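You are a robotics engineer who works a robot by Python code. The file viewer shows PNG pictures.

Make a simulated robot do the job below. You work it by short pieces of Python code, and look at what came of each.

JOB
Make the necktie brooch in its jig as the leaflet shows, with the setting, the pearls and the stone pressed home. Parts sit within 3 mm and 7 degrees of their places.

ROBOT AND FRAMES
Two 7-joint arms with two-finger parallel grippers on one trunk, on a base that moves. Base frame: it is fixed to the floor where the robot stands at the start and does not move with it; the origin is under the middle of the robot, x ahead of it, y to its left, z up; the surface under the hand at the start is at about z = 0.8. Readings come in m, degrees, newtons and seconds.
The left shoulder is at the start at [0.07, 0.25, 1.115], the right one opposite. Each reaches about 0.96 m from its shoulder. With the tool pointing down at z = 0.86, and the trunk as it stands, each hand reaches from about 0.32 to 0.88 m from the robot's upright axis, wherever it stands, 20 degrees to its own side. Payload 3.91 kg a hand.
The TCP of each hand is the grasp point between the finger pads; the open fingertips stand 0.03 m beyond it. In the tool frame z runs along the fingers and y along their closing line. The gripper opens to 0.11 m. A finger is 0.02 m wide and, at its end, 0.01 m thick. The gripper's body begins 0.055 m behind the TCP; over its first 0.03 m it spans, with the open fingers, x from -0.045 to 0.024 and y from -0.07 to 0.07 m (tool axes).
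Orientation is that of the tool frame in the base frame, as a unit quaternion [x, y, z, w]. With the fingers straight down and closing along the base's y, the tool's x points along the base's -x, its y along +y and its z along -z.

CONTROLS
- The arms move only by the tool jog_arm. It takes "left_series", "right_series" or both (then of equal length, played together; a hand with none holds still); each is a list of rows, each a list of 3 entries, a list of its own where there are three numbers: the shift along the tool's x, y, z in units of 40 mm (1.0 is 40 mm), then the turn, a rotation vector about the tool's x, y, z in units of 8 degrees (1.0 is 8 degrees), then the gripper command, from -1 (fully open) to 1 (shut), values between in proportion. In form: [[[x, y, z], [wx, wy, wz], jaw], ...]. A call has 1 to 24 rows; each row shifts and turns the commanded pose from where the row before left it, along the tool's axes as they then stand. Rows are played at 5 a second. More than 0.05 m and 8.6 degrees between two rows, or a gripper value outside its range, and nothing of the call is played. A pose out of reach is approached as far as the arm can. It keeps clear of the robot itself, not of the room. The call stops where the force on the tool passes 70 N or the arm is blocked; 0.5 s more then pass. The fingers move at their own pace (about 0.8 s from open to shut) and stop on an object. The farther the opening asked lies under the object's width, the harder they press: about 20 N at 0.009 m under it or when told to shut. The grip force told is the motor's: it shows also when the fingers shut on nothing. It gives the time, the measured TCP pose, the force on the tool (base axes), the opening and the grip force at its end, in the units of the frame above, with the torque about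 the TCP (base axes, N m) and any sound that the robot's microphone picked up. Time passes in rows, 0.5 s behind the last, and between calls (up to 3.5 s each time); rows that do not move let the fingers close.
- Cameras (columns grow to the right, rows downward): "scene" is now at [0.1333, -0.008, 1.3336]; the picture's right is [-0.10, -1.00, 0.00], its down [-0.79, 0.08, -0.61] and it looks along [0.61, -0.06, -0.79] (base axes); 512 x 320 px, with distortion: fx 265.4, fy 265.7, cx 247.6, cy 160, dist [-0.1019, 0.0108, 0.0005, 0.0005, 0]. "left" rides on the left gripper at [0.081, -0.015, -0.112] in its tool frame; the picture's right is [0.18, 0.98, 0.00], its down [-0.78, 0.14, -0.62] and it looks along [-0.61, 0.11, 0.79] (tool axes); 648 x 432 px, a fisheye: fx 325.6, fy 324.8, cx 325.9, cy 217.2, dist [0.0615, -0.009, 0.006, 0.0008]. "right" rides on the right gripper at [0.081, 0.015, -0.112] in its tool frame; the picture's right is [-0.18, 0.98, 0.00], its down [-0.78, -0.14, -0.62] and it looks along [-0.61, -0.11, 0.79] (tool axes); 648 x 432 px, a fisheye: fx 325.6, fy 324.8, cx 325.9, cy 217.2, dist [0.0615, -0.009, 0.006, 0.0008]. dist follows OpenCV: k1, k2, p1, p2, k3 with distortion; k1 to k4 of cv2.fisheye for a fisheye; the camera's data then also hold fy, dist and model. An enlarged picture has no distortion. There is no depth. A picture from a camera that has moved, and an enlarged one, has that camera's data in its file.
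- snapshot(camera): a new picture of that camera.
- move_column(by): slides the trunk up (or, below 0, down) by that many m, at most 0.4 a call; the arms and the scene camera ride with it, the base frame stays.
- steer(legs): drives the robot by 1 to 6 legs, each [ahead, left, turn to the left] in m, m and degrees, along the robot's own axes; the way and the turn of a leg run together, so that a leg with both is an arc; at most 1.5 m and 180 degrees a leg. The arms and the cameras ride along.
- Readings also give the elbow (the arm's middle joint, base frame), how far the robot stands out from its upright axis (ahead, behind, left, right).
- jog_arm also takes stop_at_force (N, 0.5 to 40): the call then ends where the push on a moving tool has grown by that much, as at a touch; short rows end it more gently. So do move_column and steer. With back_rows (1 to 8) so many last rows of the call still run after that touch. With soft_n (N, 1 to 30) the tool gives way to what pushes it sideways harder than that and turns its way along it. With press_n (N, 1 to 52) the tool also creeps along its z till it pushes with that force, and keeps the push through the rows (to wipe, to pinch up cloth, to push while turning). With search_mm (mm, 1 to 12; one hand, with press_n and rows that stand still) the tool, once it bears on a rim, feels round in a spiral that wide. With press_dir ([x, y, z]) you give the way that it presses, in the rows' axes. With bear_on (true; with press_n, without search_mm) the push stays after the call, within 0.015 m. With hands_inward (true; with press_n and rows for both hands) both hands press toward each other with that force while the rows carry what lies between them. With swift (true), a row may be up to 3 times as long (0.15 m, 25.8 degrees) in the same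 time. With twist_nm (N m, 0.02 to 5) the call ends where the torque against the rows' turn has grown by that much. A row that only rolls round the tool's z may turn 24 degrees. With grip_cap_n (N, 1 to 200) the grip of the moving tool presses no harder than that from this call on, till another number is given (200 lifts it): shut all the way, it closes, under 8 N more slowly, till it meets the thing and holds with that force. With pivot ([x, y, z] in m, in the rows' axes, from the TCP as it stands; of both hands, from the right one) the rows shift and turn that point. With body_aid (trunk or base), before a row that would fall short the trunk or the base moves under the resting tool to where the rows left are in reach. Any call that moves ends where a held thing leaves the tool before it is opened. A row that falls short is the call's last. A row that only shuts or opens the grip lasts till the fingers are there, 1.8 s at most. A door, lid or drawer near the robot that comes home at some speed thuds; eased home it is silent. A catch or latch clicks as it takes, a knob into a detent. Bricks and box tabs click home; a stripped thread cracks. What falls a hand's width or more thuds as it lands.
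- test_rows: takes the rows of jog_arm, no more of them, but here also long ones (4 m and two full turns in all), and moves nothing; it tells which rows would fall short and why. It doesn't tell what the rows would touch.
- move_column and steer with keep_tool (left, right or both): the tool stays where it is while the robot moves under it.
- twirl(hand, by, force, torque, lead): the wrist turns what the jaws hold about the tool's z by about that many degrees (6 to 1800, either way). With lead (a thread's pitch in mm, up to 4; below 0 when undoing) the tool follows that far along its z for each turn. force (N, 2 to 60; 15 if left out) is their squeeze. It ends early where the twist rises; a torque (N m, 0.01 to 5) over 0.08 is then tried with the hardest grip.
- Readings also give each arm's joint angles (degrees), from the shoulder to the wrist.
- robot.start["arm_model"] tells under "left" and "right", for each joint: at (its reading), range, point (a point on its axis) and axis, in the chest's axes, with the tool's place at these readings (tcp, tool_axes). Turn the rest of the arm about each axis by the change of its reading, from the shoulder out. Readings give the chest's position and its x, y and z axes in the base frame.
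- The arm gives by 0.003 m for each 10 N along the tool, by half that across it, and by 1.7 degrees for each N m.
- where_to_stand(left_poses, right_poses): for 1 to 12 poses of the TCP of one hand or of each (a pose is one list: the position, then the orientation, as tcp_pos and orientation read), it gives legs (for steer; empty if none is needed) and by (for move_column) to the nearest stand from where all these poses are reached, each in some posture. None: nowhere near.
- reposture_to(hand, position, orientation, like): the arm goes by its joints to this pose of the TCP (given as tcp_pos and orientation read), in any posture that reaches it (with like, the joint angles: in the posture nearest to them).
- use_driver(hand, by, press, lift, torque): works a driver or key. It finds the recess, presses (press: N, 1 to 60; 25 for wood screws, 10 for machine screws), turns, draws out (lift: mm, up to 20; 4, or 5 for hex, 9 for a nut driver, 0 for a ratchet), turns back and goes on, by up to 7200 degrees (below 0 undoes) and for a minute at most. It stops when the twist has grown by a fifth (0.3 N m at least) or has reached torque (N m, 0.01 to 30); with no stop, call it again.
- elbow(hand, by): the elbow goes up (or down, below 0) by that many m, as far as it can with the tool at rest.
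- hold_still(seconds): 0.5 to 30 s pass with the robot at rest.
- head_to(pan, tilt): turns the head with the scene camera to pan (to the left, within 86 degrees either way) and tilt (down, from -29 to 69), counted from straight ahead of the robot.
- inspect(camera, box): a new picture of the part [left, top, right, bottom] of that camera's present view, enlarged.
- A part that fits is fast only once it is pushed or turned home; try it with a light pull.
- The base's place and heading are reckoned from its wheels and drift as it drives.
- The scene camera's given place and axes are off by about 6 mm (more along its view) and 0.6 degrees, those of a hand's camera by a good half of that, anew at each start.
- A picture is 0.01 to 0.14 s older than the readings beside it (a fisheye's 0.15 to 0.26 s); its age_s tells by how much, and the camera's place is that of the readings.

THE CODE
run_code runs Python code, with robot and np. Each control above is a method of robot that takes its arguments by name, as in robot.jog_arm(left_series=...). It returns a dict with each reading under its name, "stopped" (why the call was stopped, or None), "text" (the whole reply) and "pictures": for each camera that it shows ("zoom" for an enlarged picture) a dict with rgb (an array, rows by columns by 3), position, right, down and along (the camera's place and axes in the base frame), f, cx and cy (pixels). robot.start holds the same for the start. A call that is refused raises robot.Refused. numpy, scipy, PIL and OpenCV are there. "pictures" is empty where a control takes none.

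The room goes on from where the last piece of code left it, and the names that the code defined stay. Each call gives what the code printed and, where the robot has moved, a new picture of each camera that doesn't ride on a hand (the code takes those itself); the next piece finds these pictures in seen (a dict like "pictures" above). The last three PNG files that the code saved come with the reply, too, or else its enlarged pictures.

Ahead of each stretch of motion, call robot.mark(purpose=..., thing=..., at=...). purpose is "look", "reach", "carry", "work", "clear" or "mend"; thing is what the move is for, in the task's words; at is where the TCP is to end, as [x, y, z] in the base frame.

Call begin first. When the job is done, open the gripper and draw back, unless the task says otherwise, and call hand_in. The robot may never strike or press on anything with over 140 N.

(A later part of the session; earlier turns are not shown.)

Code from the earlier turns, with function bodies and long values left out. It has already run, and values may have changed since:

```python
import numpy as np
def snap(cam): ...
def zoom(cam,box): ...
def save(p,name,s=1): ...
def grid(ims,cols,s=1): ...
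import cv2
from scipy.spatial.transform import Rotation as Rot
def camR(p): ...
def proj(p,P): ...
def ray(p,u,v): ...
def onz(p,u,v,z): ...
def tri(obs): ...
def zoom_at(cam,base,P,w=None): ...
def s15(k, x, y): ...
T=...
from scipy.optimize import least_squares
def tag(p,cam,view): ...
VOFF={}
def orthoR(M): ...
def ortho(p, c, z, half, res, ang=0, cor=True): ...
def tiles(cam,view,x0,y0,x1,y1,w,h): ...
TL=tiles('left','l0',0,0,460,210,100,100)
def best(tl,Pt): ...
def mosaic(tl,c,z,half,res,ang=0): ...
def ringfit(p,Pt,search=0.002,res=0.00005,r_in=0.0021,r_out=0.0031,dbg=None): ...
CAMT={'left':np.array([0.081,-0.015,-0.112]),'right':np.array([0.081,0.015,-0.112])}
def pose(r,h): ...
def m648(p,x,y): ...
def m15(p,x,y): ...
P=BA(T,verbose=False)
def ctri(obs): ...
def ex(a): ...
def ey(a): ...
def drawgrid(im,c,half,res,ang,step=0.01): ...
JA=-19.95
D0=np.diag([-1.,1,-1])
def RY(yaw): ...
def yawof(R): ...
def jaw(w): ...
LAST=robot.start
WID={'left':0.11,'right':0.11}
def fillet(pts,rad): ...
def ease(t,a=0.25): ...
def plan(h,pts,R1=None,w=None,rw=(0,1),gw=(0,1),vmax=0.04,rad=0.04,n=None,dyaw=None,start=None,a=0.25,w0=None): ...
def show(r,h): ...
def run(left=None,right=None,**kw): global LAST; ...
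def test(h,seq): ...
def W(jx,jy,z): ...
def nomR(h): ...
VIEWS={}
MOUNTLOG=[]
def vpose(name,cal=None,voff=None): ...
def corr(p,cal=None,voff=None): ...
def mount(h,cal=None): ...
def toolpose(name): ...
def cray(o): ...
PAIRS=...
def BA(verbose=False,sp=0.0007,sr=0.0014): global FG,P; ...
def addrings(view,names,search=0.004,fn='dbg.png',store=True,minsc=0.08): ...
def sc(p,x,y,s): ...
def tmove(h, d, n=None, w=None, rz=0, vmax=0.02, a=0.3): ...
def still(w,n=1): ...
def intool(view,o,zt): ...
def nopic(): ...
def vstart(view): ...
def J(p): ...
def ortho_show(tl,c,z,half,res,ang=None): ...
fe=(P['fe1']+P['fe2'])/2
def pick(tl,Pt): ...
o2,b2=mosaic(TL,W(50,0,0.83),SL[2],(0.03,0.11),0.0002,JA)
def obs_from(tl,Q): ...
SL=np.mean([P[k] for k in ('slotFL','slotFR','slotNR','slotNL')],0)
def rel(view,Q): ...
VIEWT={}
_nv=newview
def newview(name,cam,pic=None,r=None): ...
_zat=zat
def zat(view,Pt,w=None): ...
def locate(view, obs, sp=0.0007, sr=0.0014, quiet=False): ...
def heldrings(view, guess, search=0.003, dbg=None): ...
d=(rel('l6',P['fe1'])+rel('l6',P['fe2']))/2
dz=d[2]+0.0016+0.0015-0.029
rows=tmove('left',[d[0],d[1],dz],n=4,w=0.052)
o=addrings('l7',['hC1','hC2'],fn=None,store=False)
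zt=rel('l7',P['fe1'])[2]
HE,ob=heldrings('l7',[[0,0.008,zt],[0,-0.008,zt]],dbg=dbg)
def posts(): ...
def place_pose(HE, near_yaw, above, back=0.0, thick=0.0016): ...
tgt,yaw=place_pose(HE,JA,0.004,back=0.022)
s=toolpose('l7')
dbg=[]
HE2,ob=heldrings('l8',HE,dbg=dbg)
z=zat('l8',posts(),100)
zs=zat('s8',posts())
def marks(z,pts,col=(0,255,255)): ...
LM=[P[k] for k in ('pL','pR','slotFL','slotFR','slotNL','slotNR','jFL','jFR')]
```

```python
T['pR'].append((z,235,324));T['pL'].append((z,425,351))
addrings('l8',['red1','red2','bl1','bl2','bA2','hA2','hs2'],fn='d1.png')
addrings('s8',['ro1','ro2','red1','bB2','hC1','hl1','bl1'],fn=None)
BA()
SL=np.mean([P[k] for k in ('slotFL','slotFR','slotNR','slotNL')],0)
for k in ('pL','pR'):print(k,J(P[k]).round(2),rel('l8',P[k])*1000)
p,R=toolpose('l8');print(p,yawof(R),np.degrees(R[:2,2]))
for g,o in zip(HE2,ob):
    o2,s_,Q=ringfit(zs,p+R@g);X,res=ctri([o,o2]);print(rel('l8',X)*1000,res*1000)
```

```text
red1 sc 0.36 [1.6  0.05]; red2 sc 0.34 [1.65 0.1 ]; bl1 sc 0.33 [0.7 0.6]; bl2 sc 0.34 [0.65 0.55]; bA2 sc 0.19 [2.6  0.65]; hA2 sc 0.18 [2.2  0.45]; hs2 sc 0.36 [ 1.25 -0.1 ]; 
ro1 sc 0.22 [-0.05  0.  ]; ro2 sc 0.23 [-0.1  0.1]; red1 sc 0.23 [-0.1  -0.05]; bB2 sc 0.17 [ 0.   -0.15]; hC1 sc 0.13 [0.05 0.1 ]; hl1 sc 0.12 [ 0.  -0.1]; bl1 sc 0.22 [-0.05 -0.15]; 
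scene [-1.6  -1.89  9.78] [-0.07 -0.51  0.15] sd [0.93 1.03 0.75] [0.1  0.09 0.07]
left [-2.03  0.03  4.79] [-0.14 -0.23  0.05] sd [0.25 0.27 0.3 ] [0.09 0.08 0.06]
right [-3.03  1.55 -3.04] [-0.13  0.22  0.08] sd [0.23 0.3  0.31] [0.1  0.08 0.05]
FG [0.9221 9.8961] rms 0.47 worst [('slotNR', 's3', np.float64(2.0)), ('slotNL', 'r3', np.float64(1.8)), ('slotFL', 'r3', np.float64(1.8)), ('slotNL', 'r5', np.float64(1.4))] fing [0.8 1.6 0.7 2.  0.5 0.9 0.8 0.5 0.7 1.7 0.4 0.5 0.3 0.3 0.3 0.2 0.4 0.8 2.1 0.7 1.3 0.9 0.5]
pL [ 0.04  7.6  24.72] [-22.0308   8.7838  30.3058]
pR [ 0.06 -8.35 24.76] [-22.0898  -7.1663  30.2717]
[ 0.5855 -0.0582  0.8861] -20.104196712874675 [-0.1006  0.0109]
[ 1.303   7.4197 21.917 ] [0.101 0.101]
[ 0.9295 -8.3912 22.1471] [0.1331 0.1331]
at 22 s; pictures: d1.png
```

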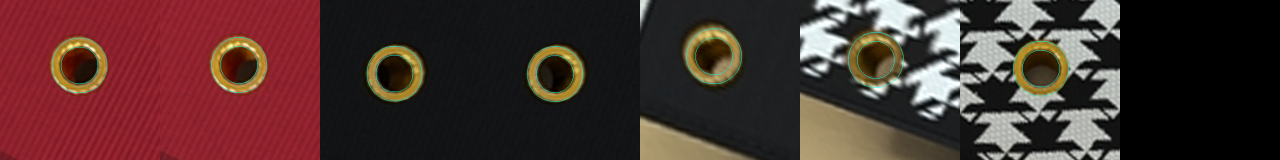

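```python
def step_to_posts(view,HE):
    a,b=rel(view,P['pL']),rel(view,P['pR']);e=HE[0]-HE[1];t=a-b
    if e[:2]@t[:2]<0:t=-t
    rz=np.degrees(np.arctan2(t[1],t[0])-np.arctan2(e[1],e[0]));rz=(rz+180)%360-180
    m=Rot.from_euler('z',rz,degrees=True).apply(HE.mean(0));d=(a+b)/2-m
    print('step',(d*1000).round(2),'rz %.2f'%rz);return d,rz
HE=np.array([intool('l8',o,0.0243) for o in ob])
d,rz=step_to_posts('l8',HE)
r=run(left=tmove('left',[d[0],d[1],0.001],n=4,rz=rz)+tmove('left',[0,0,d[2]-0.0015],n=2),stop_at_force=2.5)
newview('l9','left')
o=addrings('l9',['red1','red2','bl1','bl2'],fn=None,store=False);locate('l9',o)
print(rel('l9',P['pL'])*1000,rel('l9',P['pR'])*1000)
z=zat('l9',posts(),70);save(marks(z,[P['pL'],P['pR']]),'a.png')
```

```text
step [-21.88   0.9    5.99] rz 0.46
left t 23.9 pos [ 0.6058 -0.0645  0.8805] yaw -20.85 tilt [-0.11  0.02] F [-0.5, -0.1, 0.1] w 0.046 g 9.0 stop None q [85.2, 7.5, -90.2, 79.2, 85.4, -88.3, 51.0]
   > left joints allow a turn about the tool's z of: [220.0, -120.0]
red1 sc 0.35 [-2.  -0.6]; red2 sc 0.32 [-2.  -0.7]; bl1 sc 0.34 [-2.1  2.4]; bl2 sc 0.35 [-2.    2.25]; 
locate l9 [ 1.34 -0.35  1.15] [-0.05 -0.05  0.07] res mm {'red1': 0.01, 'red2': 0.01, 'bl1': 0.08, 'bl2': 0.05}
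[ 0.3356  6.5937 26.2436] [ 0.1109 -9.355  26.2157]
at 24 s; pictures: scene, a.png
```

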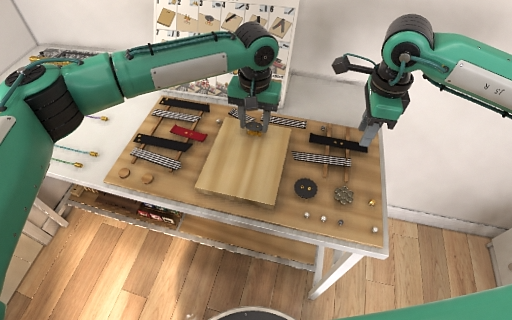

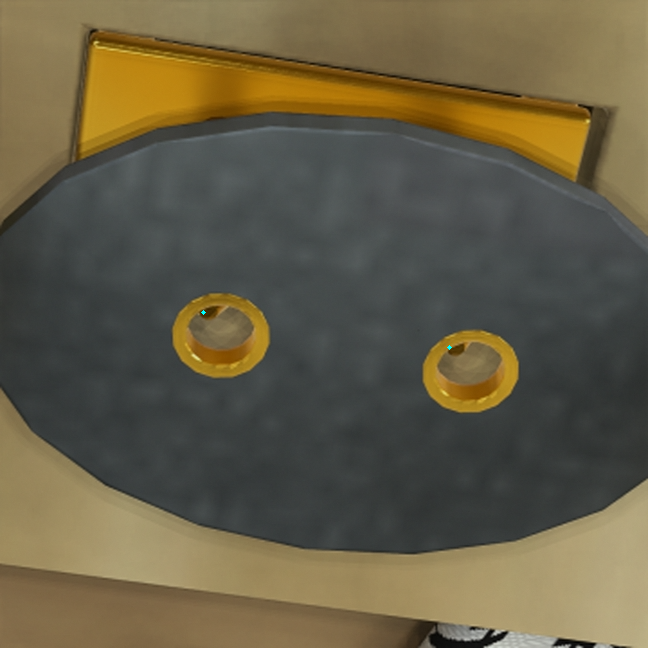

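```python
r=run(left=tmove('left',[0.00045,-0.001,0.0005],n=1)+tmove('left',[0,0,0.018],n=5,a=0.15)+tmove('left',[0,0,0.004],n=3,a=0.05),stop_at_force=3)
newview('l10','left')
o=addrings('l10',['red1','red2','bl1','bl2'],fn=None,store=False);locate('l10',o)
print(rel('l10',P['pL'])*1000,rel('l10',P['pR'])*1000,rel('l10',SL)*1000)
HE2,ob=heldrings('l10',HE)
newview('s10','scene')
z=zat('l10',SL+[0,0,0.01],130);save(grid([marks(z,[P['pL'],P['pR']]),zat('s10',SL)['rgb']],2),'a.png')
```

```text
left t 26.5 pos [ 0.6072 -0.0653  0.8615] yaw -20.85 tilt [-0.11  0.02] F [0.5, 0.3, 0.1] w 0.046 g 9.1 stop stopped in row 9 (left hand): the force on the tool changed by as much as was asked; the commanded pose now lies on the row's line, as far along as the tool got q [83.6, 7.3, -90.9, 78.7, 84.0, -87.0, 50.9]
   > left joints allow a turn about the tool's z of: [220.0, -120.0]
   > stopped in row 9 (left hand): the force on the tool changed by as much as was asked; the commanded pose now lies on the row's line, as far along as the tool got
red1 sc 0.34 [-0.15  0.7 ]; red2 sc 0.32 [-0.15  0.65]; bl1 sc 0.33 [-0.85 -0.3 ]; bl2 sc 0.34 [-0.75 -0.3 ]; 
locate l10 [ 0.62 -0.2  -0.44] [-0.02 -0.01  0.05] res mm {'red1': 0.04, 'red2': 0.02, 'bl1': 0.05, 'bl2': 0.02}
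[-0.2411  7.5986  5.067 ] [-0.4638 -8.3501  5.0457] [-0.368   0.0255 29.7932]
held [[-0.08, 7.96, 24.3], [-0.27, -8.14, 24.3]] spacing 16.10
at 26 s; pictures: scene, a.png
```

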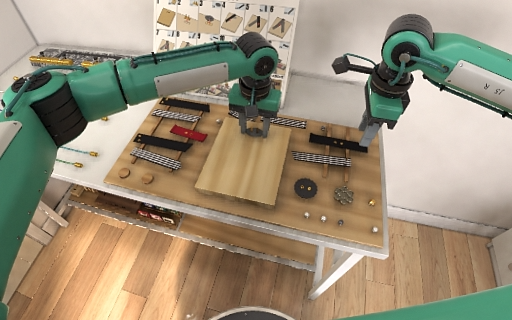

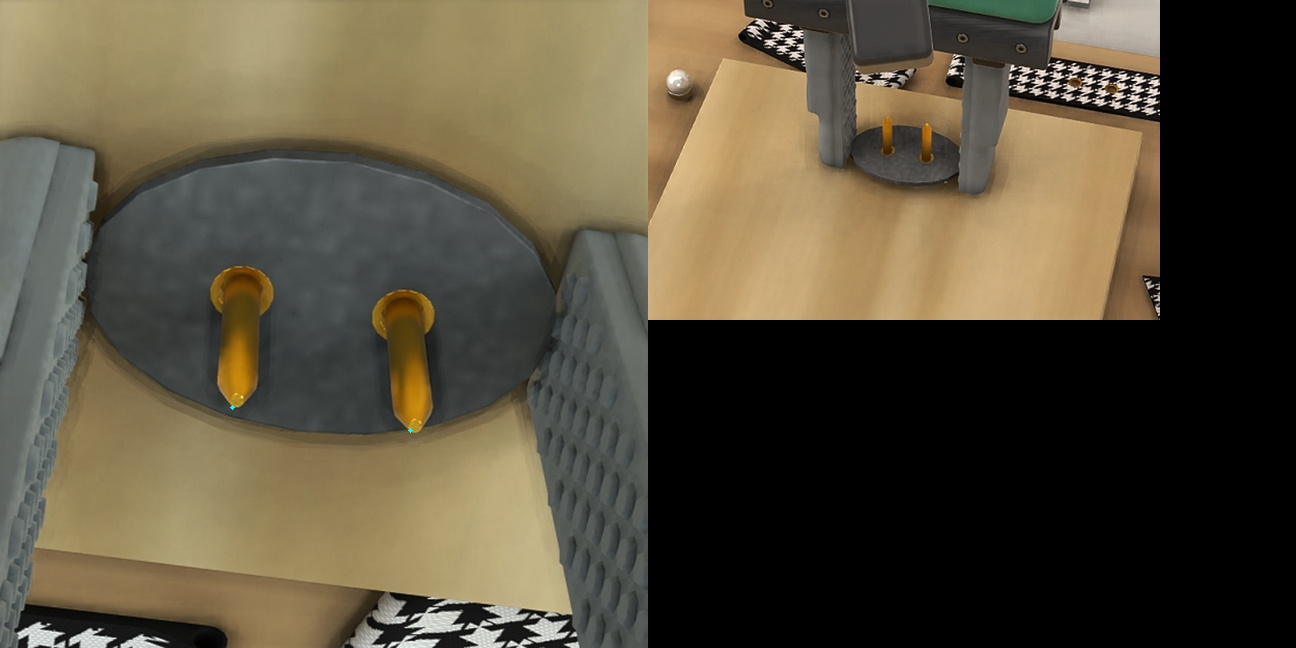

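```python
def mid(a,b): return (P[a]+P[b])/2
def hover_pose(pair,off,yaw,hover=0.012): return mid(*pair)+RY(yaw)@np.array([off,0,0])+[0,0,0.029+hover]
def leave(h,view,tgt,yaw,w_open,w_end,up=0.04,zc=None,via=None,**kw):
    s=toolpose(view);rows=still(w_open,1);WID[h]=w_open
    zc=max(s[0][2]+up,0.90) if zc is None else zc
    pts=[np.r_[s[0][:2],zc]]+([via] if via is not None else [])+[np.r_[tgt[:2],max(tgt[2]+0.03,zc-0.005)],tgt]
    return rows+plan(h,pts,yaw,w=w_end,start=s,rw=(0.2,0.88),gw=(0.3,0.8),vmax=0.038,rad=0.022,a=0.2,**kw)
yaw=JA+90;tgt=hover_pose(('bB1','bB2'),0.042,yaw)
robot.mark(purpose='reach',thing='black tail, left',at=(tgt-[0,0,0.015]).tolist())
rows=leave('left','l10',tgt,yaw,0.054,0.038,up=0.045);print(len(rows))
r=run(left=rows)
newview('l11','left');newview('s11','scene')
o=addrings('l11',['bB1','bB2','hC1','hC2','red1','red2','hA1','hA2'],fn='d1.png',store=False);locate('l11',o)
print(tgt,toolpose('l11')[0],[rel('l11',P[k])*1000 for k in ('bB1','bB2')])
save(grid([VIEWS['l11']['pic']['rgb'],zat('s11',SL)['rgb']],2),'a.png')
```

```text
20
left t 31.1 pos [0.6181 0.2005 0.86  ] yaw 69.80 tilt [0. 0.] F [-0.7, -0.3, -1.3] w 0.0382 g 0.1 stop None q [81.4, 40.0, -87.4, 94.9, 83.0, -87.5, 124.7]
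   > left joints allow a turn about the tool's z of: [290.0, -50.0]
bB1 sc 0.35 [-0.15 -0.7 ]; bB2 sc 0.36 [-0.15 -0.65]; hC1 sc 0.00 [-0.85 -1.95]; hC2 sc 0.00 [2.   2.85]; red1 not in view
red2 not in view
hA1 sc 0.32 [-0.5 -0.9]; hA2 sc 0.34 [-0.5 -0.9]; 
locate l11 [0.12 0.47 0.23] [ 0.   -0.06  0.07] res mm {'bB1': 0.05, 'bB2': 0.05, 'hA1': 0.04, 'hA2': 0.07}
[0.6197 0.2    0.8599] [0.6176 0.2011 0.8599] [array([-45.0135,  -9.4323,  41.0782]), array([-38.1936,   5.0519,  41.0448])]
at 31 s; pictures: scene, d1.png, a.png
```

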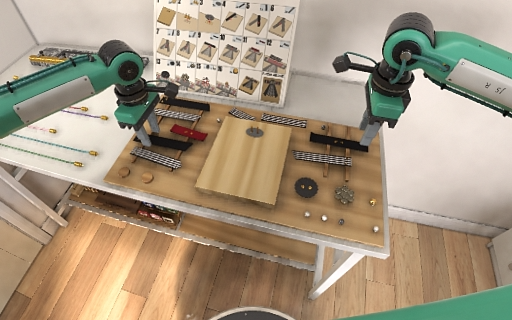

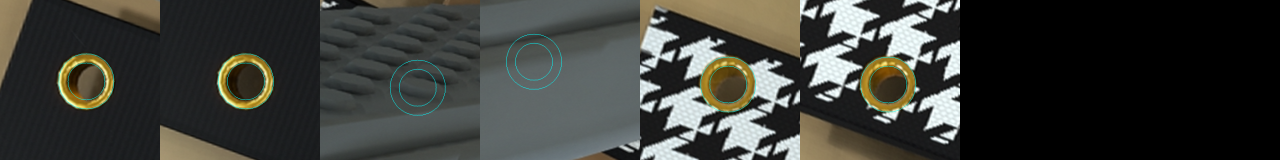

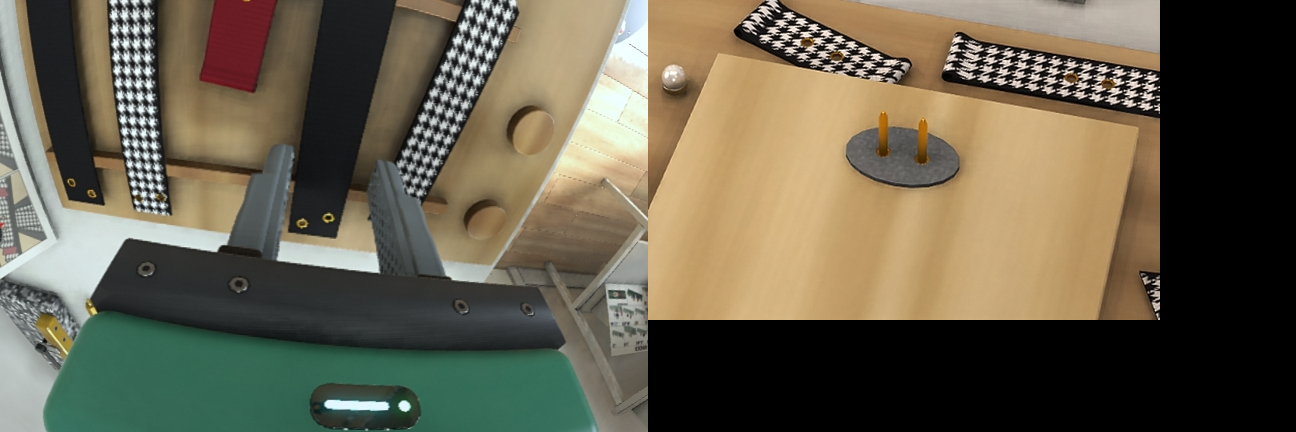

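```python
def grip(h,view,pair,off,wid,newv,lms,thick=0.0016,under=0.0016,rz=0,cap=10,wpre=None):
    d=(rel(view,P[pair[0]])+rel(view,P[pair[1]]))/2
    mv=[d[0]+off,d[1],d[2]+thick+under-0.029];print('move',np.array(mv)*1000)
    rows=tmove(h,[mv[0],mv[1],mv[2]*0.3],n=1,rz=rz,w=wpre)
    if wpre:WID[h]=wpre
    rows+=tmove(h,[0,0,mv[2]*0.7],n=2)+still(wid-0.014,1)
    r=run(**{h:rows},grip_cap_n=cap)
    newview(newv,h)
    o=addrings(newv,lms,fn=None,store=False)
    if o:locate(newv,o)
    g=[rel(newv,P[k]) for k in pair];print('map',np.array(g)*1000)
    dbg=[];HE,ob=heldrings(newv,g,dbg=dbg)
    return HE,dbg
HE,dbg=grip('left','l11',('bB1','bB2'),0.042,0.030,'l12',['hA1','hA2','bA1','bA2'])
newview('s12','scene');p,R=toolpose('l12')
save(grid([zat('l12',p+R@[-0.02,0,0.027],160)['rgb'],zat('s12',p+R@[0,0,0.027])['rgb']],2),'a.png')
```

```text
move [ 0.3964 -2.1902 15.2615]
left t 32.7 pos [0.6207 0.1993 0.8445] yaw 69.73 tilt [0.25 0.04] F [-0.3, 0.7, -0.4] w 0.0293 g 9.7 stop None q [79.8, 39.6, -88.3, 94.0, 81.4, -85.5, 124.5]
   > left joints allow a turn about the tool's z of: [290.0, -50.0]
hA1 sc 0.33 [ 0.6 -0.1]; hA2 sc 0.34 [ 0.55 -0.05]; bA1 sc 0.35 [ 0.75 -0.2 ]; bA2 sc 0.34 [ 0.65 -0.15]; 
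locate l12 [-0.17  0.26 -0.33] [0.   0.01 0.02] res mm {'hA1': 0.01, 'hA2': 0.03, 'bA1': 0.04, 'bA2': 0.02}
map [[-44.9399  -6.9392  24.5737]
 [-38.0965   7.5337  24.4926]]
held [[-44.39, -7.78, 24.57], [-37.94, 7.14, 24.49]] spacing 16.25
at 33 s; pictures: scene, a.png
```

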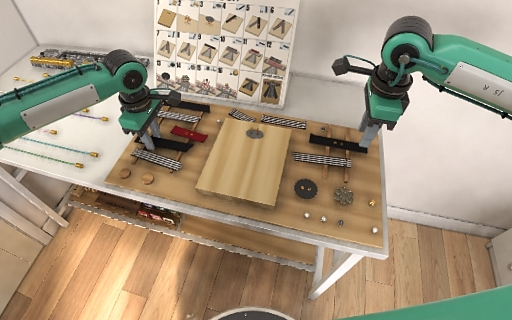

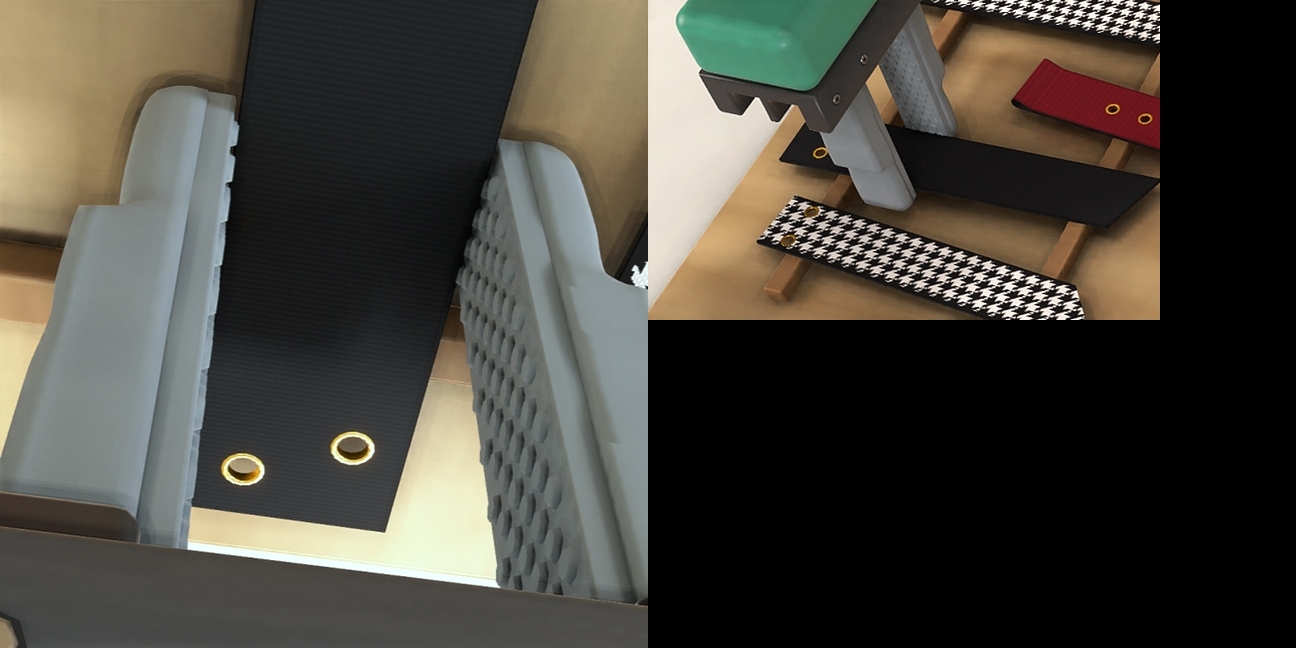

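```python
_ringfit0=ringfit
RAD=[]
def ringfit(p,Pt,search=0.002,res=0.00005,r_in=0.0021,r_out=0.0031,dbg=None):
    ob,s_,Q=_ringfit0(p,Pt,search,res,r_in,r_out,None)
    res=0.00003
    im,m,back=ortho(p,Q,Q[2],0.0048,res)
    lab=cv2.GaussianBlur(cv2.cvtColor(im,cv2.COLOR_RGB2LAB).astype(np.float32),(0,0),1.5)*np.array([0.6,1,1.6],np.float32)
    c=np.array([(im.shape[1]-1)/2,(im.shape[0]-1)/2]);th=np.linspace(0,2*np.pi,72,endpoint=False);U=np.stack([np.cos(th),np.sin(th)],1);rad=r_out/res
    for it,wd in enumerate((0.0005,0.0003,0.0002)):
        rr=np.arange(rad-wd/res,rad+wd/res+0.1,0.5)
        xy=(c+U[:,None,:]*rr[None,:,None]).astype(np.float32)
        pr=cv2.remap(lab,xy[...,0],xy[...,1],cv2.INTER_LINEAR);g=np.linalg.norm(np.diff(pr,axis=1),axis=2)
        k=g.argmax(1);pts=c+U*((rr[k]+0.25)[:,None]);wt=np.minimum(g.max(1)/np.median(g.max(1)),1)
        s=least_squares(lambda x:np.r_[wt*(np.linalg.norm(pts-x[:2],axis=1)-x[2]),(x[2]-r_out/res)*0.3],np.r_[c,rad],loss='cauchy',f_scale=1.5)
        c=s.x[:2];rad=s.x[2]
    Q=back(*c);RAD.append(rad*res)
    if dbg is not None:
        d=im.copy();cv2.circle(d,(int(c[0]*16),int(c[1]*16)),int(rad*16),(0,255,255),1,shift=4);dbg.append(cv2.resize(d,(160,160),interpolation=cv2.INTER_AREA))
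    u,v=proj(corr(p),Q)[0]
    return (p,u,v),s_,Q
dbg=[];HE,ob=heldrings('l12',HE,dbg=dbg);print(RAD)
e=HE[1]-HE[0];print(np.degrees(np.arctan2(e[0],e[1])))
# refit all stored ring observations
RN=[k for pr_ in PAIRS for k in pr_]
for k in RN:
    new=[]
    for o in T[k]:
        Q=onz(corr(o[0]),o[1],o[2],P[k][2]);o2,s_,Q2=ringfit(o[0],Q,search=0.0005,dbg=dbg if k in('fe1','hs2','bB1') else None);new.append(o2)
    T[k]=new
print(np.mean(RAD),np.std(RAD))
BA();SL=np.mean([P[k] for k in ('slotFL','slotFR','slotNR','slotNL')],0)
print([round(np.linalg.norm(P[a]-P[b])*1000,2) for a,b in PAIRS])
save(grid(dbg,10),'a.png')
```

```text
held [[-44.76, -7.41, 24.57], [-38.05, 7.16, 24.49]] spacing 16.04
[np.float64(0.003065232715918022), np.float64(0.00305932612647866)]
24.754343629918516
0.0030989150693553525 0.00010023590459700694
scene [-1.4  -2.05  9.81] [-0.09 -0.53  0.16] sd [0.93 1.03 0.76] [0.1  0.09 0.07]
left [-2.11  0.02  4.79] [-0.14 -0.21  0.05] sd [0.25 0.27 0.3 ] [0.09 0.08 0.06]
right [-3.01  1.62 -3.05] [-0.1   0.22  0.08] sd [0.23 0.29 0.31] [0.1  0.08 0.05]
FG [0.9245 9.8956] rms 0.51 worst [('slotNR', 's3', np.float64(2.0)), ('slotNL', 'r3', np.float64(1.9)), ('slotFL', 'r3', np.float64(1.7)), ('slotNL', 'r5', np.float64(1.4))] fing [0.9 1.6 0.8 2.  0.4 0.9 0.7 0.5 0.6 1.8 0.3 0.5 0.4 0.4 0.3 0.2 0.4 0.8 2.1 0.7 1.3 0.9 0.5]
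[np.float64(15.97), np.float64(16.03), np.float64(16.02), np.float64(15.99), np.float64(16.03), np.float64(16.08), np.float64(16.02), np.float64(16.0), np.float64(15.99), np.float64(16.0), np.float64(16.02)]
at 33 s; pictures: a.png
```

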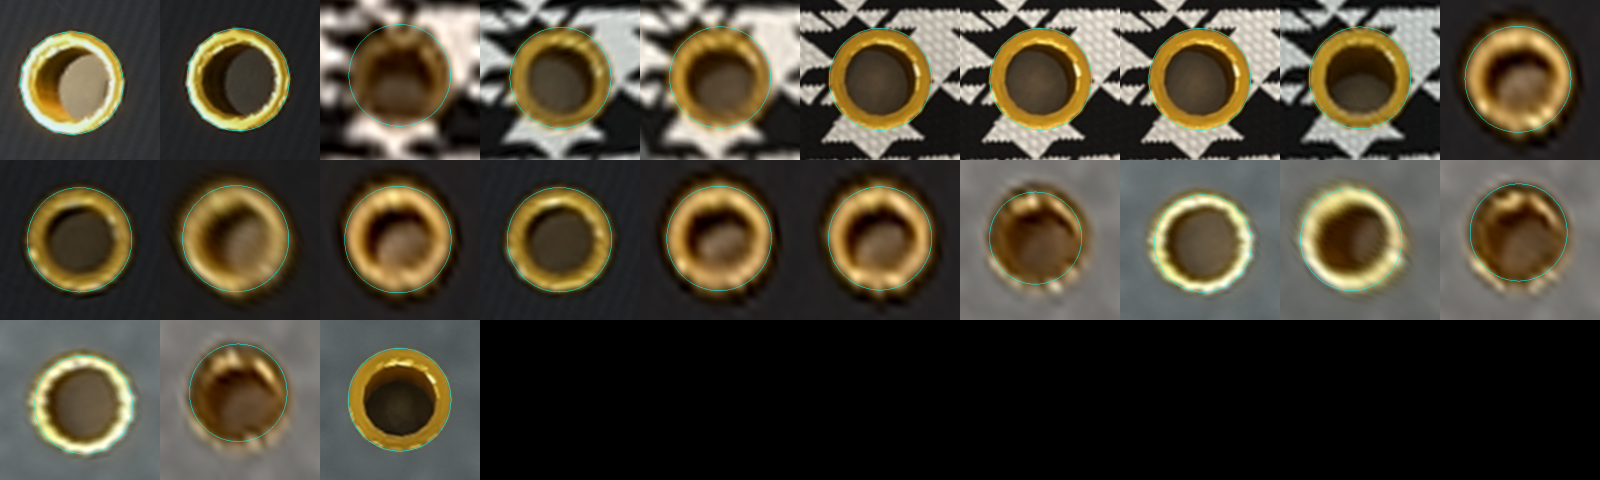

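```python
def carry(h,view,HE,near_yaw,thing,newv,lms,above=0.003,thick=0.0016,zc=0.90,via=None,rw=(0.18,0.86),final_drop=0.02,dyaw=None):
    tgt,yaw=place_pose(HE,near_yaw,above,thick=thick)
    robot.mark(purpose='carry',thing=thing,at=(tgt-[0,0,final_drop]).tolist())
    s=toolpose(view)
    pts=[np.r_[s[0][:2],zc]]+([via] if via is not None else [])+[np.r_[tgt[:2],zc+0.004],tgt]
    rows=plan(h,pts,yaw,start=s,rw=rw,vmax=0.036,rad=0.03,a=0.22,dyaw=dyaw);print(len(rows),'rows to',tgt,yaw)
    run(**{h:rows})
    return check(h,HE,newv,lms)
def check(h,HE,newv,lms,w=150):
    newview(newv,h)
    o=addrings(newv,lms,fn=None,store=False);locate(newv,o)
    HE2,ob=heldrings(newv,HE)
    d,rz=step_to_posts(newv,HE2)
    z=zat(newv,posts(),80)
    save(grid([marks(z,[P['pL'],P['pR']]),VIEWS[newv]['pic']['rgb']],2),'a.png')
    return HE2,d,rz
HE,d,rz=carry('left','l12',HE,-45,'black tail, left','l13',['red1','red2','bl1','bl2','ht1','ht2','ro1','ro2','hl1','hl2','hA1','hA2'])
```

```text
23 rows to [ 0.577  -0.0358  0.8848] -44.704343629918526
left t 37.6 pos [ 0.5797 -0.0389  0.8863] yaw -44.41 tilt [-0.26 -0.02] F [-0.4, -0.5, -0.9] w 0.0293 g 9.6 stop None q [85.4, 12.4, -89.7, 87.9, 85.4, -89.1, 31.1]
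   > left joints allow a turn about the tool's z of: [200.0, -140.0]
red1 sc 0.39 [-0.55  0.03]; red2 sc 0.36 [-0.53 -0.03]; bl1 sc 0.28 [-0.12  1.13]; bl2 sc 0.00 [-1.18 -3.85]; ht1 sc 0.20 [0.03 0.88]; ht2 sc 0.21 [0.14 0.97]; ro1 sc 0.29 [0.07 0.49]; ro2 sc 0.29 [0.12 0.49]; hl1 sc 0.00 [4.76 4.46]; hl2 sc 0.00 [2.81 4.12]; hA1 not in view
hA2 not in view

locate l13 [ 0.08 -0.09  0.38] [-0.02 -0.03 -0.04] res mm {'red1': 0.03, 'red2': 0.03, 'bl1': 0.04, 'ht1': 0.05, 'ht2': 0.06, 'ro1': 0.03, 'ro2': 0.02}
held [[-44.77, -7.39, 24.57], [-38.05, 7.17, 24.49]] spacing 16.04
step [3.55 0.12 6.11] rz 0.30
at 38 s; pictures: scene, a.png
```

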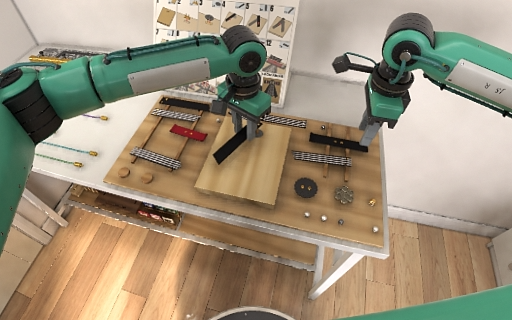

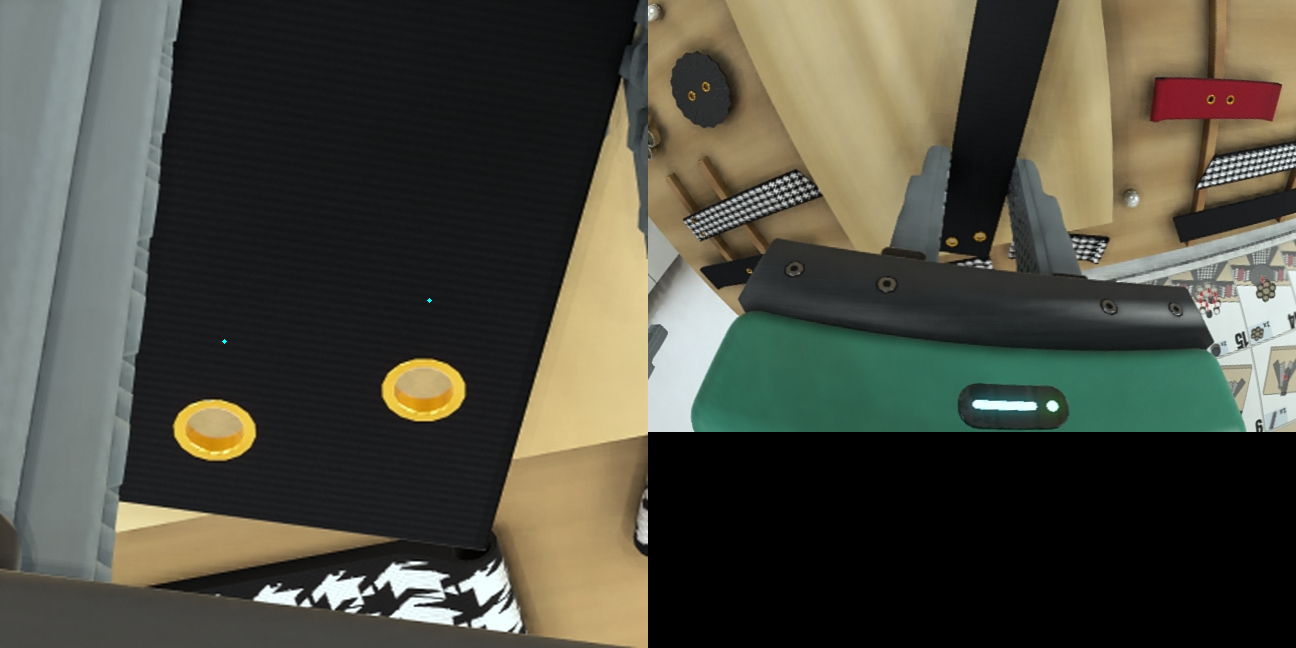

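```python
def align(h,HE,d,rz,newv,lms,thick=0.0016):
    dz=d[2]-thick
    rows=tmove(h,[d[0],d[1],dz*0.3],n=2,rz=rz)+tmove(h,[0,0,dz*0.7],n=1)
    run(**{h:rows},stop_at_force=2.5)
    return check(h,HE,newv,lms)
LMS=['red1','red2','ht1','ht2','ro1','ro2']
HE,d,rz=align('left',HE,d,rz,'l14',LMS)
```

```text
left t 38.6 pos [ 0.5771 -0.0345  0.882 ] yaw -44.92 tilt [-0.32  0.13] F [-0.4, 0.4, 0.0] w 0.0293 g 9.2 stop None q [85.0, 12.9, -89.9, 88.4, 85.1, -88.9, 30.7]
   > left joints allow a turn about the tool's z of: [200.0, -140.0]
red1 sc 0.38 [-0.78  1.3 ]; red2 sc 0.34 [-0.82  1.25]; ht1 sc 0.21 [-0.65  1.82]; ht2 sc 0.20 [-0.46  2.08]; ro1 sc 0.30 [-0.51  1.45]; ro2 sc 0.29 [-0.48  1.47]; 
locate l14 [ 0.67 -1.03  0.12] [-0.06 -0.01 -0.03] res mm {'red1': 0.04, 'red2': 0.02, 'ht1': 0.11, 'ht2': 0.11, 'ro1': 0.01, 'ro2': 0.03}
held [[-44.77, -7.39, 24.57], [-38.06, 7.17, 24.49]] spacing 16.03
step [-0.47 -0.77  2.28] rz -0.20
at 39 s; pictures: scene, a.png
```

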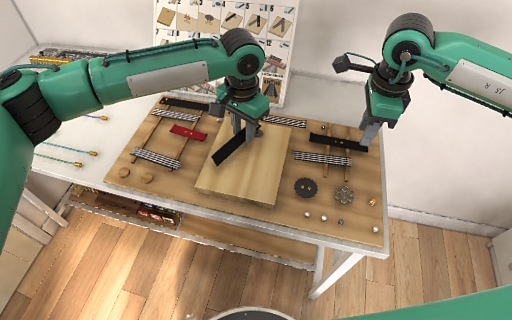

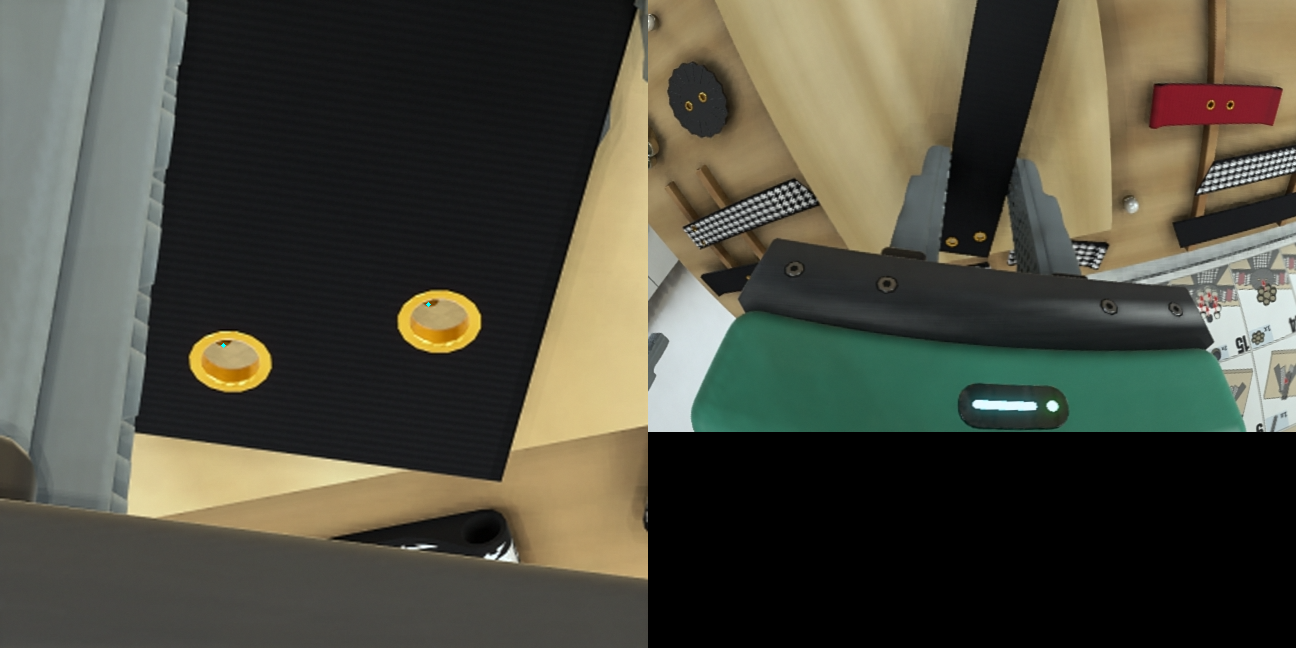

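```python
def lower(h,dx,dy,dz,newv,lms,HE,rz=0,sf=3):
    rows=tmove(h,[dx,dy,0.0006],n=1,rz=rz)+tmove(h,[0,0,dz-0.0036],n=5,a=0.15)+tmove(h,[0,0,0.003],n=2,a=0.05)
    run(**{h:rows},stop_at_force=sf)
    newview(newv,h);o=addrings(newv,lms,fn=None,store=False);locate(newv,o)
    print('tips',rel(newv,P['pL'])*1000,rel(newv,P['pR'])*1000,'jig z',rel(newv,SL)[2]*1000)
    HE2,ob=heldrings(newv,HE)
    sv='s'+newv[1:];newview(sv,'scene')
    z=zat(newv,SL+[0,0,0.015],120);save(grid([marks(z,[P['pL'],P['pR']]),zat(sv,W(-30,0,0.835),110)['rgb']],2),'a.png')
    return z
z=lower('left',-0.0001,-0.0006,0.0213,'l15',LMS,HE,rz=-0.1)
```

```text
left t 40.5 pos [ 0.5762 -0.036   0.862 ] yaw -44.92 tilt [-0.27  0.24] F [-0.4, 0.4, 0.4] w 0.0293 g 9.8 stop None q [83.3, 12.7, -90.8, 88.1, 83.5, -87.6, 30.7]
   > left joints allow a turn about the tool's z of: [200.0, -140.0]
red1 sc 0.39 [-0.41  0.97]; red2 sc 0.36 [-0.41  0.97]; ht1 sc 0.20 [-0.29  1.62]; ht2 sc 0.19 [-0.51  1.54]; ro1 sc 0.29 [-0.4   0.67]; ro2 sc 0.28 [-0.33  0.74]; 
locate l15 [ 0.54 -0.29 -0.17] [-0.12 -0.03 -0.04] res mm {'red1': 0.05, 'red2': 0.01, 'ht1': 0.09, 'ht2': 0.18, 'ro1': 0.07, 'ro2': 0.07}
tips [-38.3928   7.2312   5.8688] [-45.127   -7.2328   5.8282] jig z 30.586597687699502
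held [[-44.77, -7.39, 24.57], [-38.06, 7.17, 24.49]] spacing 16.03
at 40 s; pictures: scene, a.png
```

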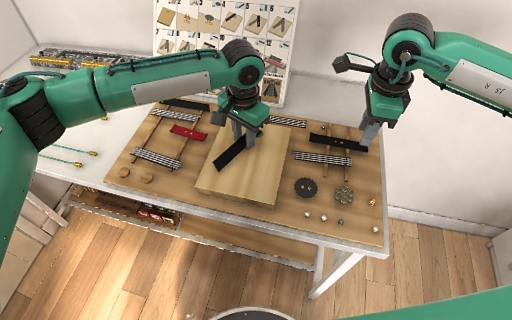

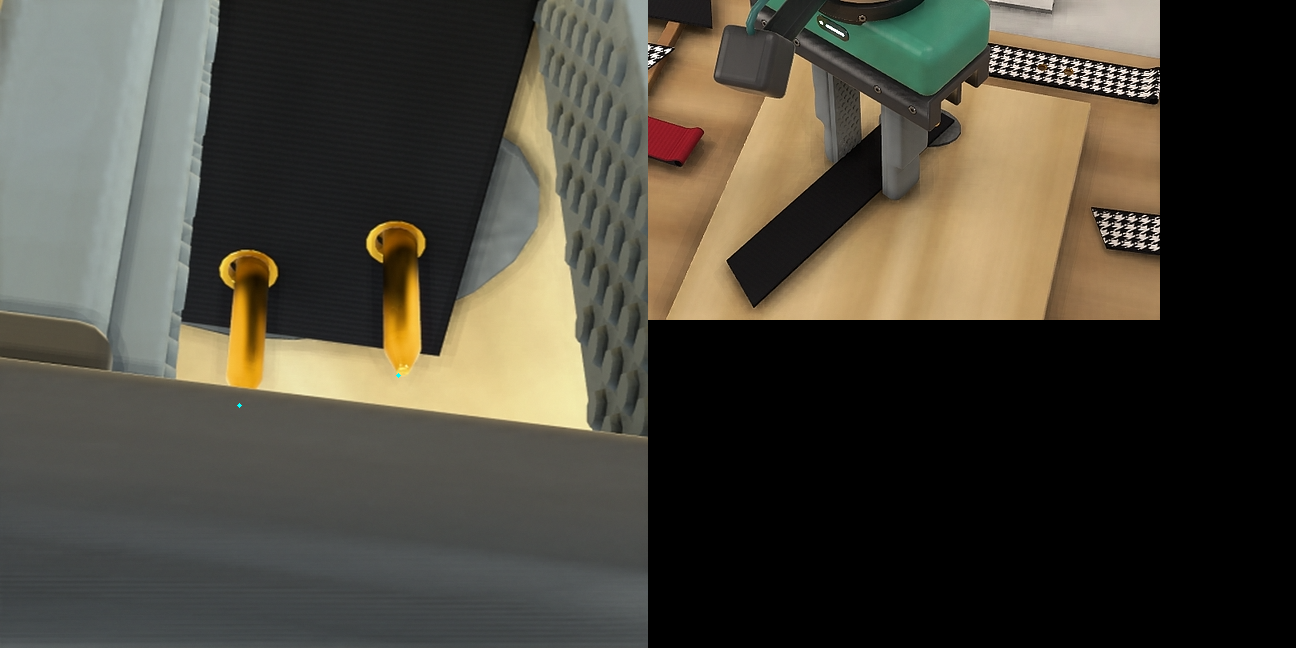

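```python
def scene_check(sv,lms,w=60):
    newview(sv,'scene');o=addrings(sv,lms,fn=None,store=False);locate(sv,o,sp=0.001,sr=0.002)
    z=zat(sv,posts(),w);u,v=proj(corr(z),posts())[0];u,v=int(u),int(v)
    crop=cv2.resize(z['rgb'][v-30:v+50,u-60:u+60],None,fx=4,fy=4,interpolation=cv2.INTER_CUBIC)
    for a,b in proj(corr(z),[P['pL'],P['pR']]):cv2.circle(crop,(int((a-u+60+.5)*4),int((b-v+30+.5)*4)),2,(0,255,255),-1)
    c=W(-60,0,0.83);tl=[zat(sv,W(x,y,0.832),85) for x,y in((0,45),(0,-45),(-70,45),(-70,-45),(-135,45),(-135,-45))]
    o,_=mosaic(tl,c,SL[2]+0.004,(0.11,0.095),0.00035,JA)
    return z,crop,drawgrid(o,c,(0.11,0.095),0.00035,JA,0.02)
yaw=JA+90;tgt=hover_pose(('bA1','bA2'),0.042,yaw)
robot.mark(purpose='reach',thing='black tail, right',at=(tgt-[0,0,0.015]).tolist())
rows=leave('left','l15',tgt,yaw,0.038,0.037,up=0.04);print(len(rows))
r=run(left=rows)
newview('l16','left')
o=addrings('l16',['bA1','bA2','hA1','hA2','hC1','hC2'],fn=None,store=False);locate('l16',o)
print(tgt,toolpose('l16')[0],[rel('l16',P[k])*1000 for k in ('bA1','bA2')])
SLM=['ro1','ro2','hl1','hl2','bl1','ht2','hC1','red1']
zs,crop,top=scene_check('s16',SLM)
save(grid([VIEWS['l16']['pic']['rgb'],crop,top],3),'a.png')
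```

```text
24
left t 46.0 pos [0.7632 0.1488 0.8594] yaw 70.30 tilt [0. 0.] F [0.4, 0.6, 0.1] w 0.0375 g 0.1 stop None q [82.8, 18.5, -86.6, 55.9, 83.7, -86.9, 107.6]
   > left joints allow a turn about the tool's z of: [280.0, -60.0]
bA1 sc 0.37 [ 0.34 -0.16]; bA2 sc 0.33 [ 0.26 -0.12]; hA1 sc 0.00 [-3.01 -4.36]; hA2 sc 0.00 [4.12 2.03]; hC1 sc 0.20 [0.23 0.04]; hC2 sc 0.17 [0.29 0.06]; 
locate l16 [-0.24  0.13 -0.03] [-0.   -0.01  0.03] res mm {'bA1': 0.05, 'bA2': 0.04, 'hC1': 0.03, 'hC2': 0.03}
[0.7635 0.1477 0.8602] [0.7622 0.1487 0.8592] [array([-38.0508,  -9.0863,  39.9567]), array([-44.978 ,   5.3738,  39.9452])]
ro1 sc 0.23 [-0.07  0.03]; ro2 sc 0.23 [-0.02  0.02]; hl1 sc 0.11 [ 0.05 -0.1 ]; hl2 sc 0.11 [-0.05 -0.07]; bl1 sc 0.22 [-0.12 -0.17]; ht2 sc 0.19 [-0.01 -0.08]; hC1 sc 0.12 [0.11 0.04]; red1 sc 0.21 [-0.08 -0.07]; 
locate s16 [-0.02 -0.36 -0.21] [ 0.02 -0.01  0.03] res mm {'ro1': 0.03, 'ro2': 0.04, 'hl1': 0.05, 'hl2': 0.03, 'bl1': 0.09, 'ht2': 0.05, 'hC1': 0.05, 'red1': 0.09}
at 46 s; pictures: scene, a.png
```

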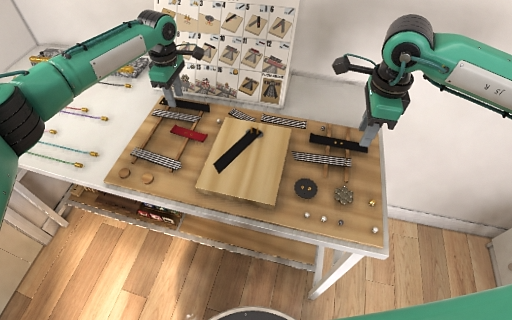

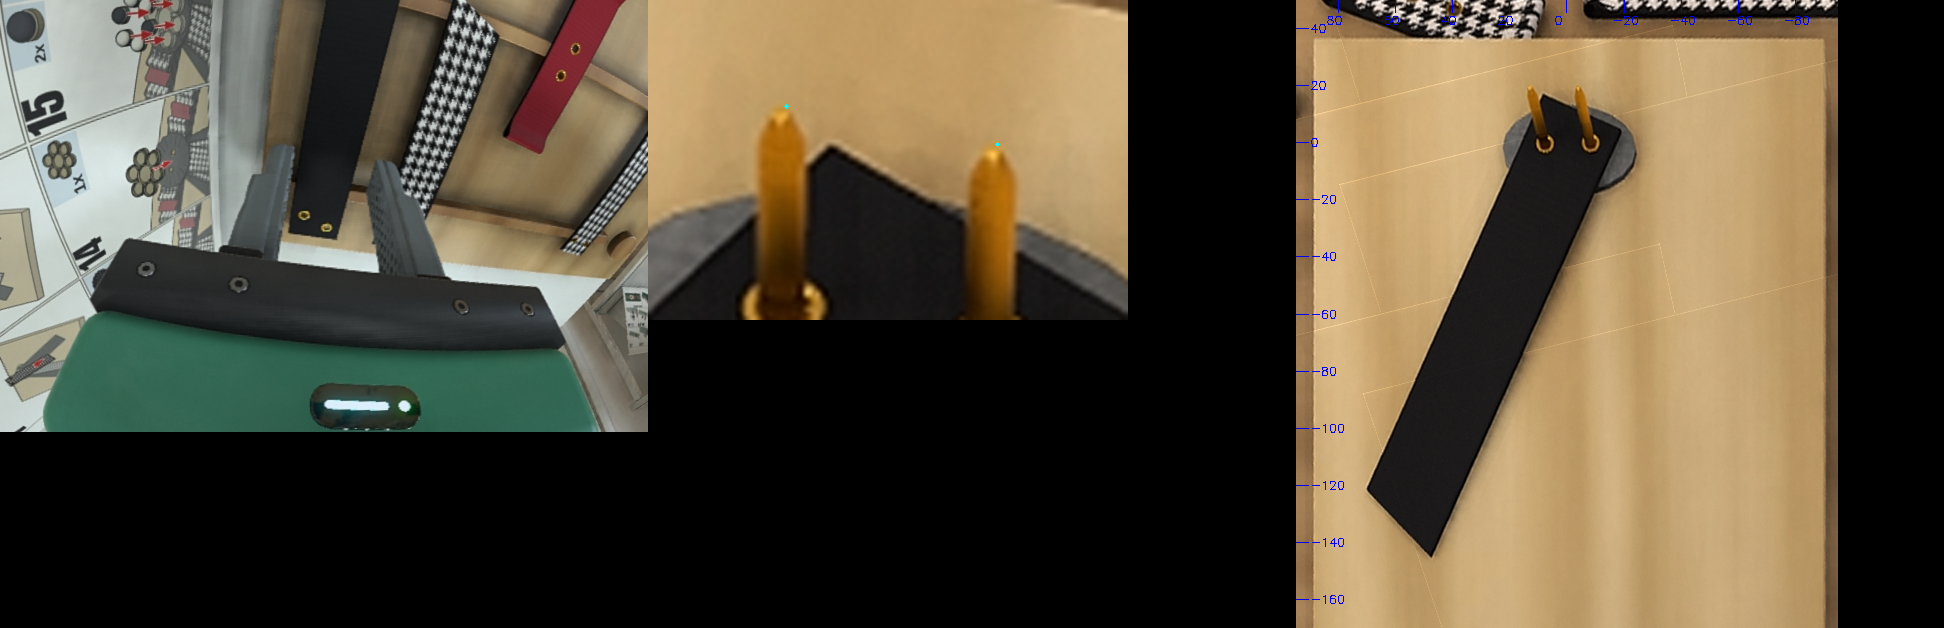

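```python
for k in ('pL','pR'): P[k]=P[k]+0.00035*ey(JA)-0.0005*ex(JA)
TP={k:T.pop(k) for k in ('pL','pR')}
a=[np.rot90(zoom('left',b)['rgb'],-1) for b in ([20,110,200,240],[0,0,200,110])]
save(grid(a,2),'b.png')
HE,dbg=grip('left','l16',('bA1','bA2'),0.042,0.030,'l17',['red1','red2','hC1','hC2'],under=0.001)
p,R=toolpose('l17')
save(zat('l17',p+R@[-0.02,0,0.027],160),'a.png',0.7)
```

```text
move [ 0.4856 -1.8562 13.5509]
left t 47.6 pos [0.7634 0.1474 0.8456] yaw 70.21 tilt [0.25 0.04] F [0.1, 0.7, 0.5] w 0.0291 g 9.5 stop None q [81.7, 18.1, -86.6, 55.3, 82.8, -85.8, 107.4]
   > left joints allow a turn about the tool's z of: [270.0, -60.0]
red1 sc 0.33 [-0.42 -1.17]; red2 sc 0.32 [-0.42 -1.19]; hC1 sc 0.18 [-0.09 -1.05]; hC2 sc 0.17 [ 0.03 -1.06]; 
locate l17 [ 0.21  1.19 -0.29] [0.07 0.   0.07] res mm {'red1': 0.03, 'red2': 0.08, 'hC1': 0.01, 'hC2': 0.08}
map [[-37.8031  -8.5585  26.1153]
 [-44.7305   5.9015  26.0678]]
held [[-38.11, -7.68, 26.12], [-45.01, 6.81, 26.07]] spacing 16.06
at 48 s; pictures: scene, b.png, a.png
```

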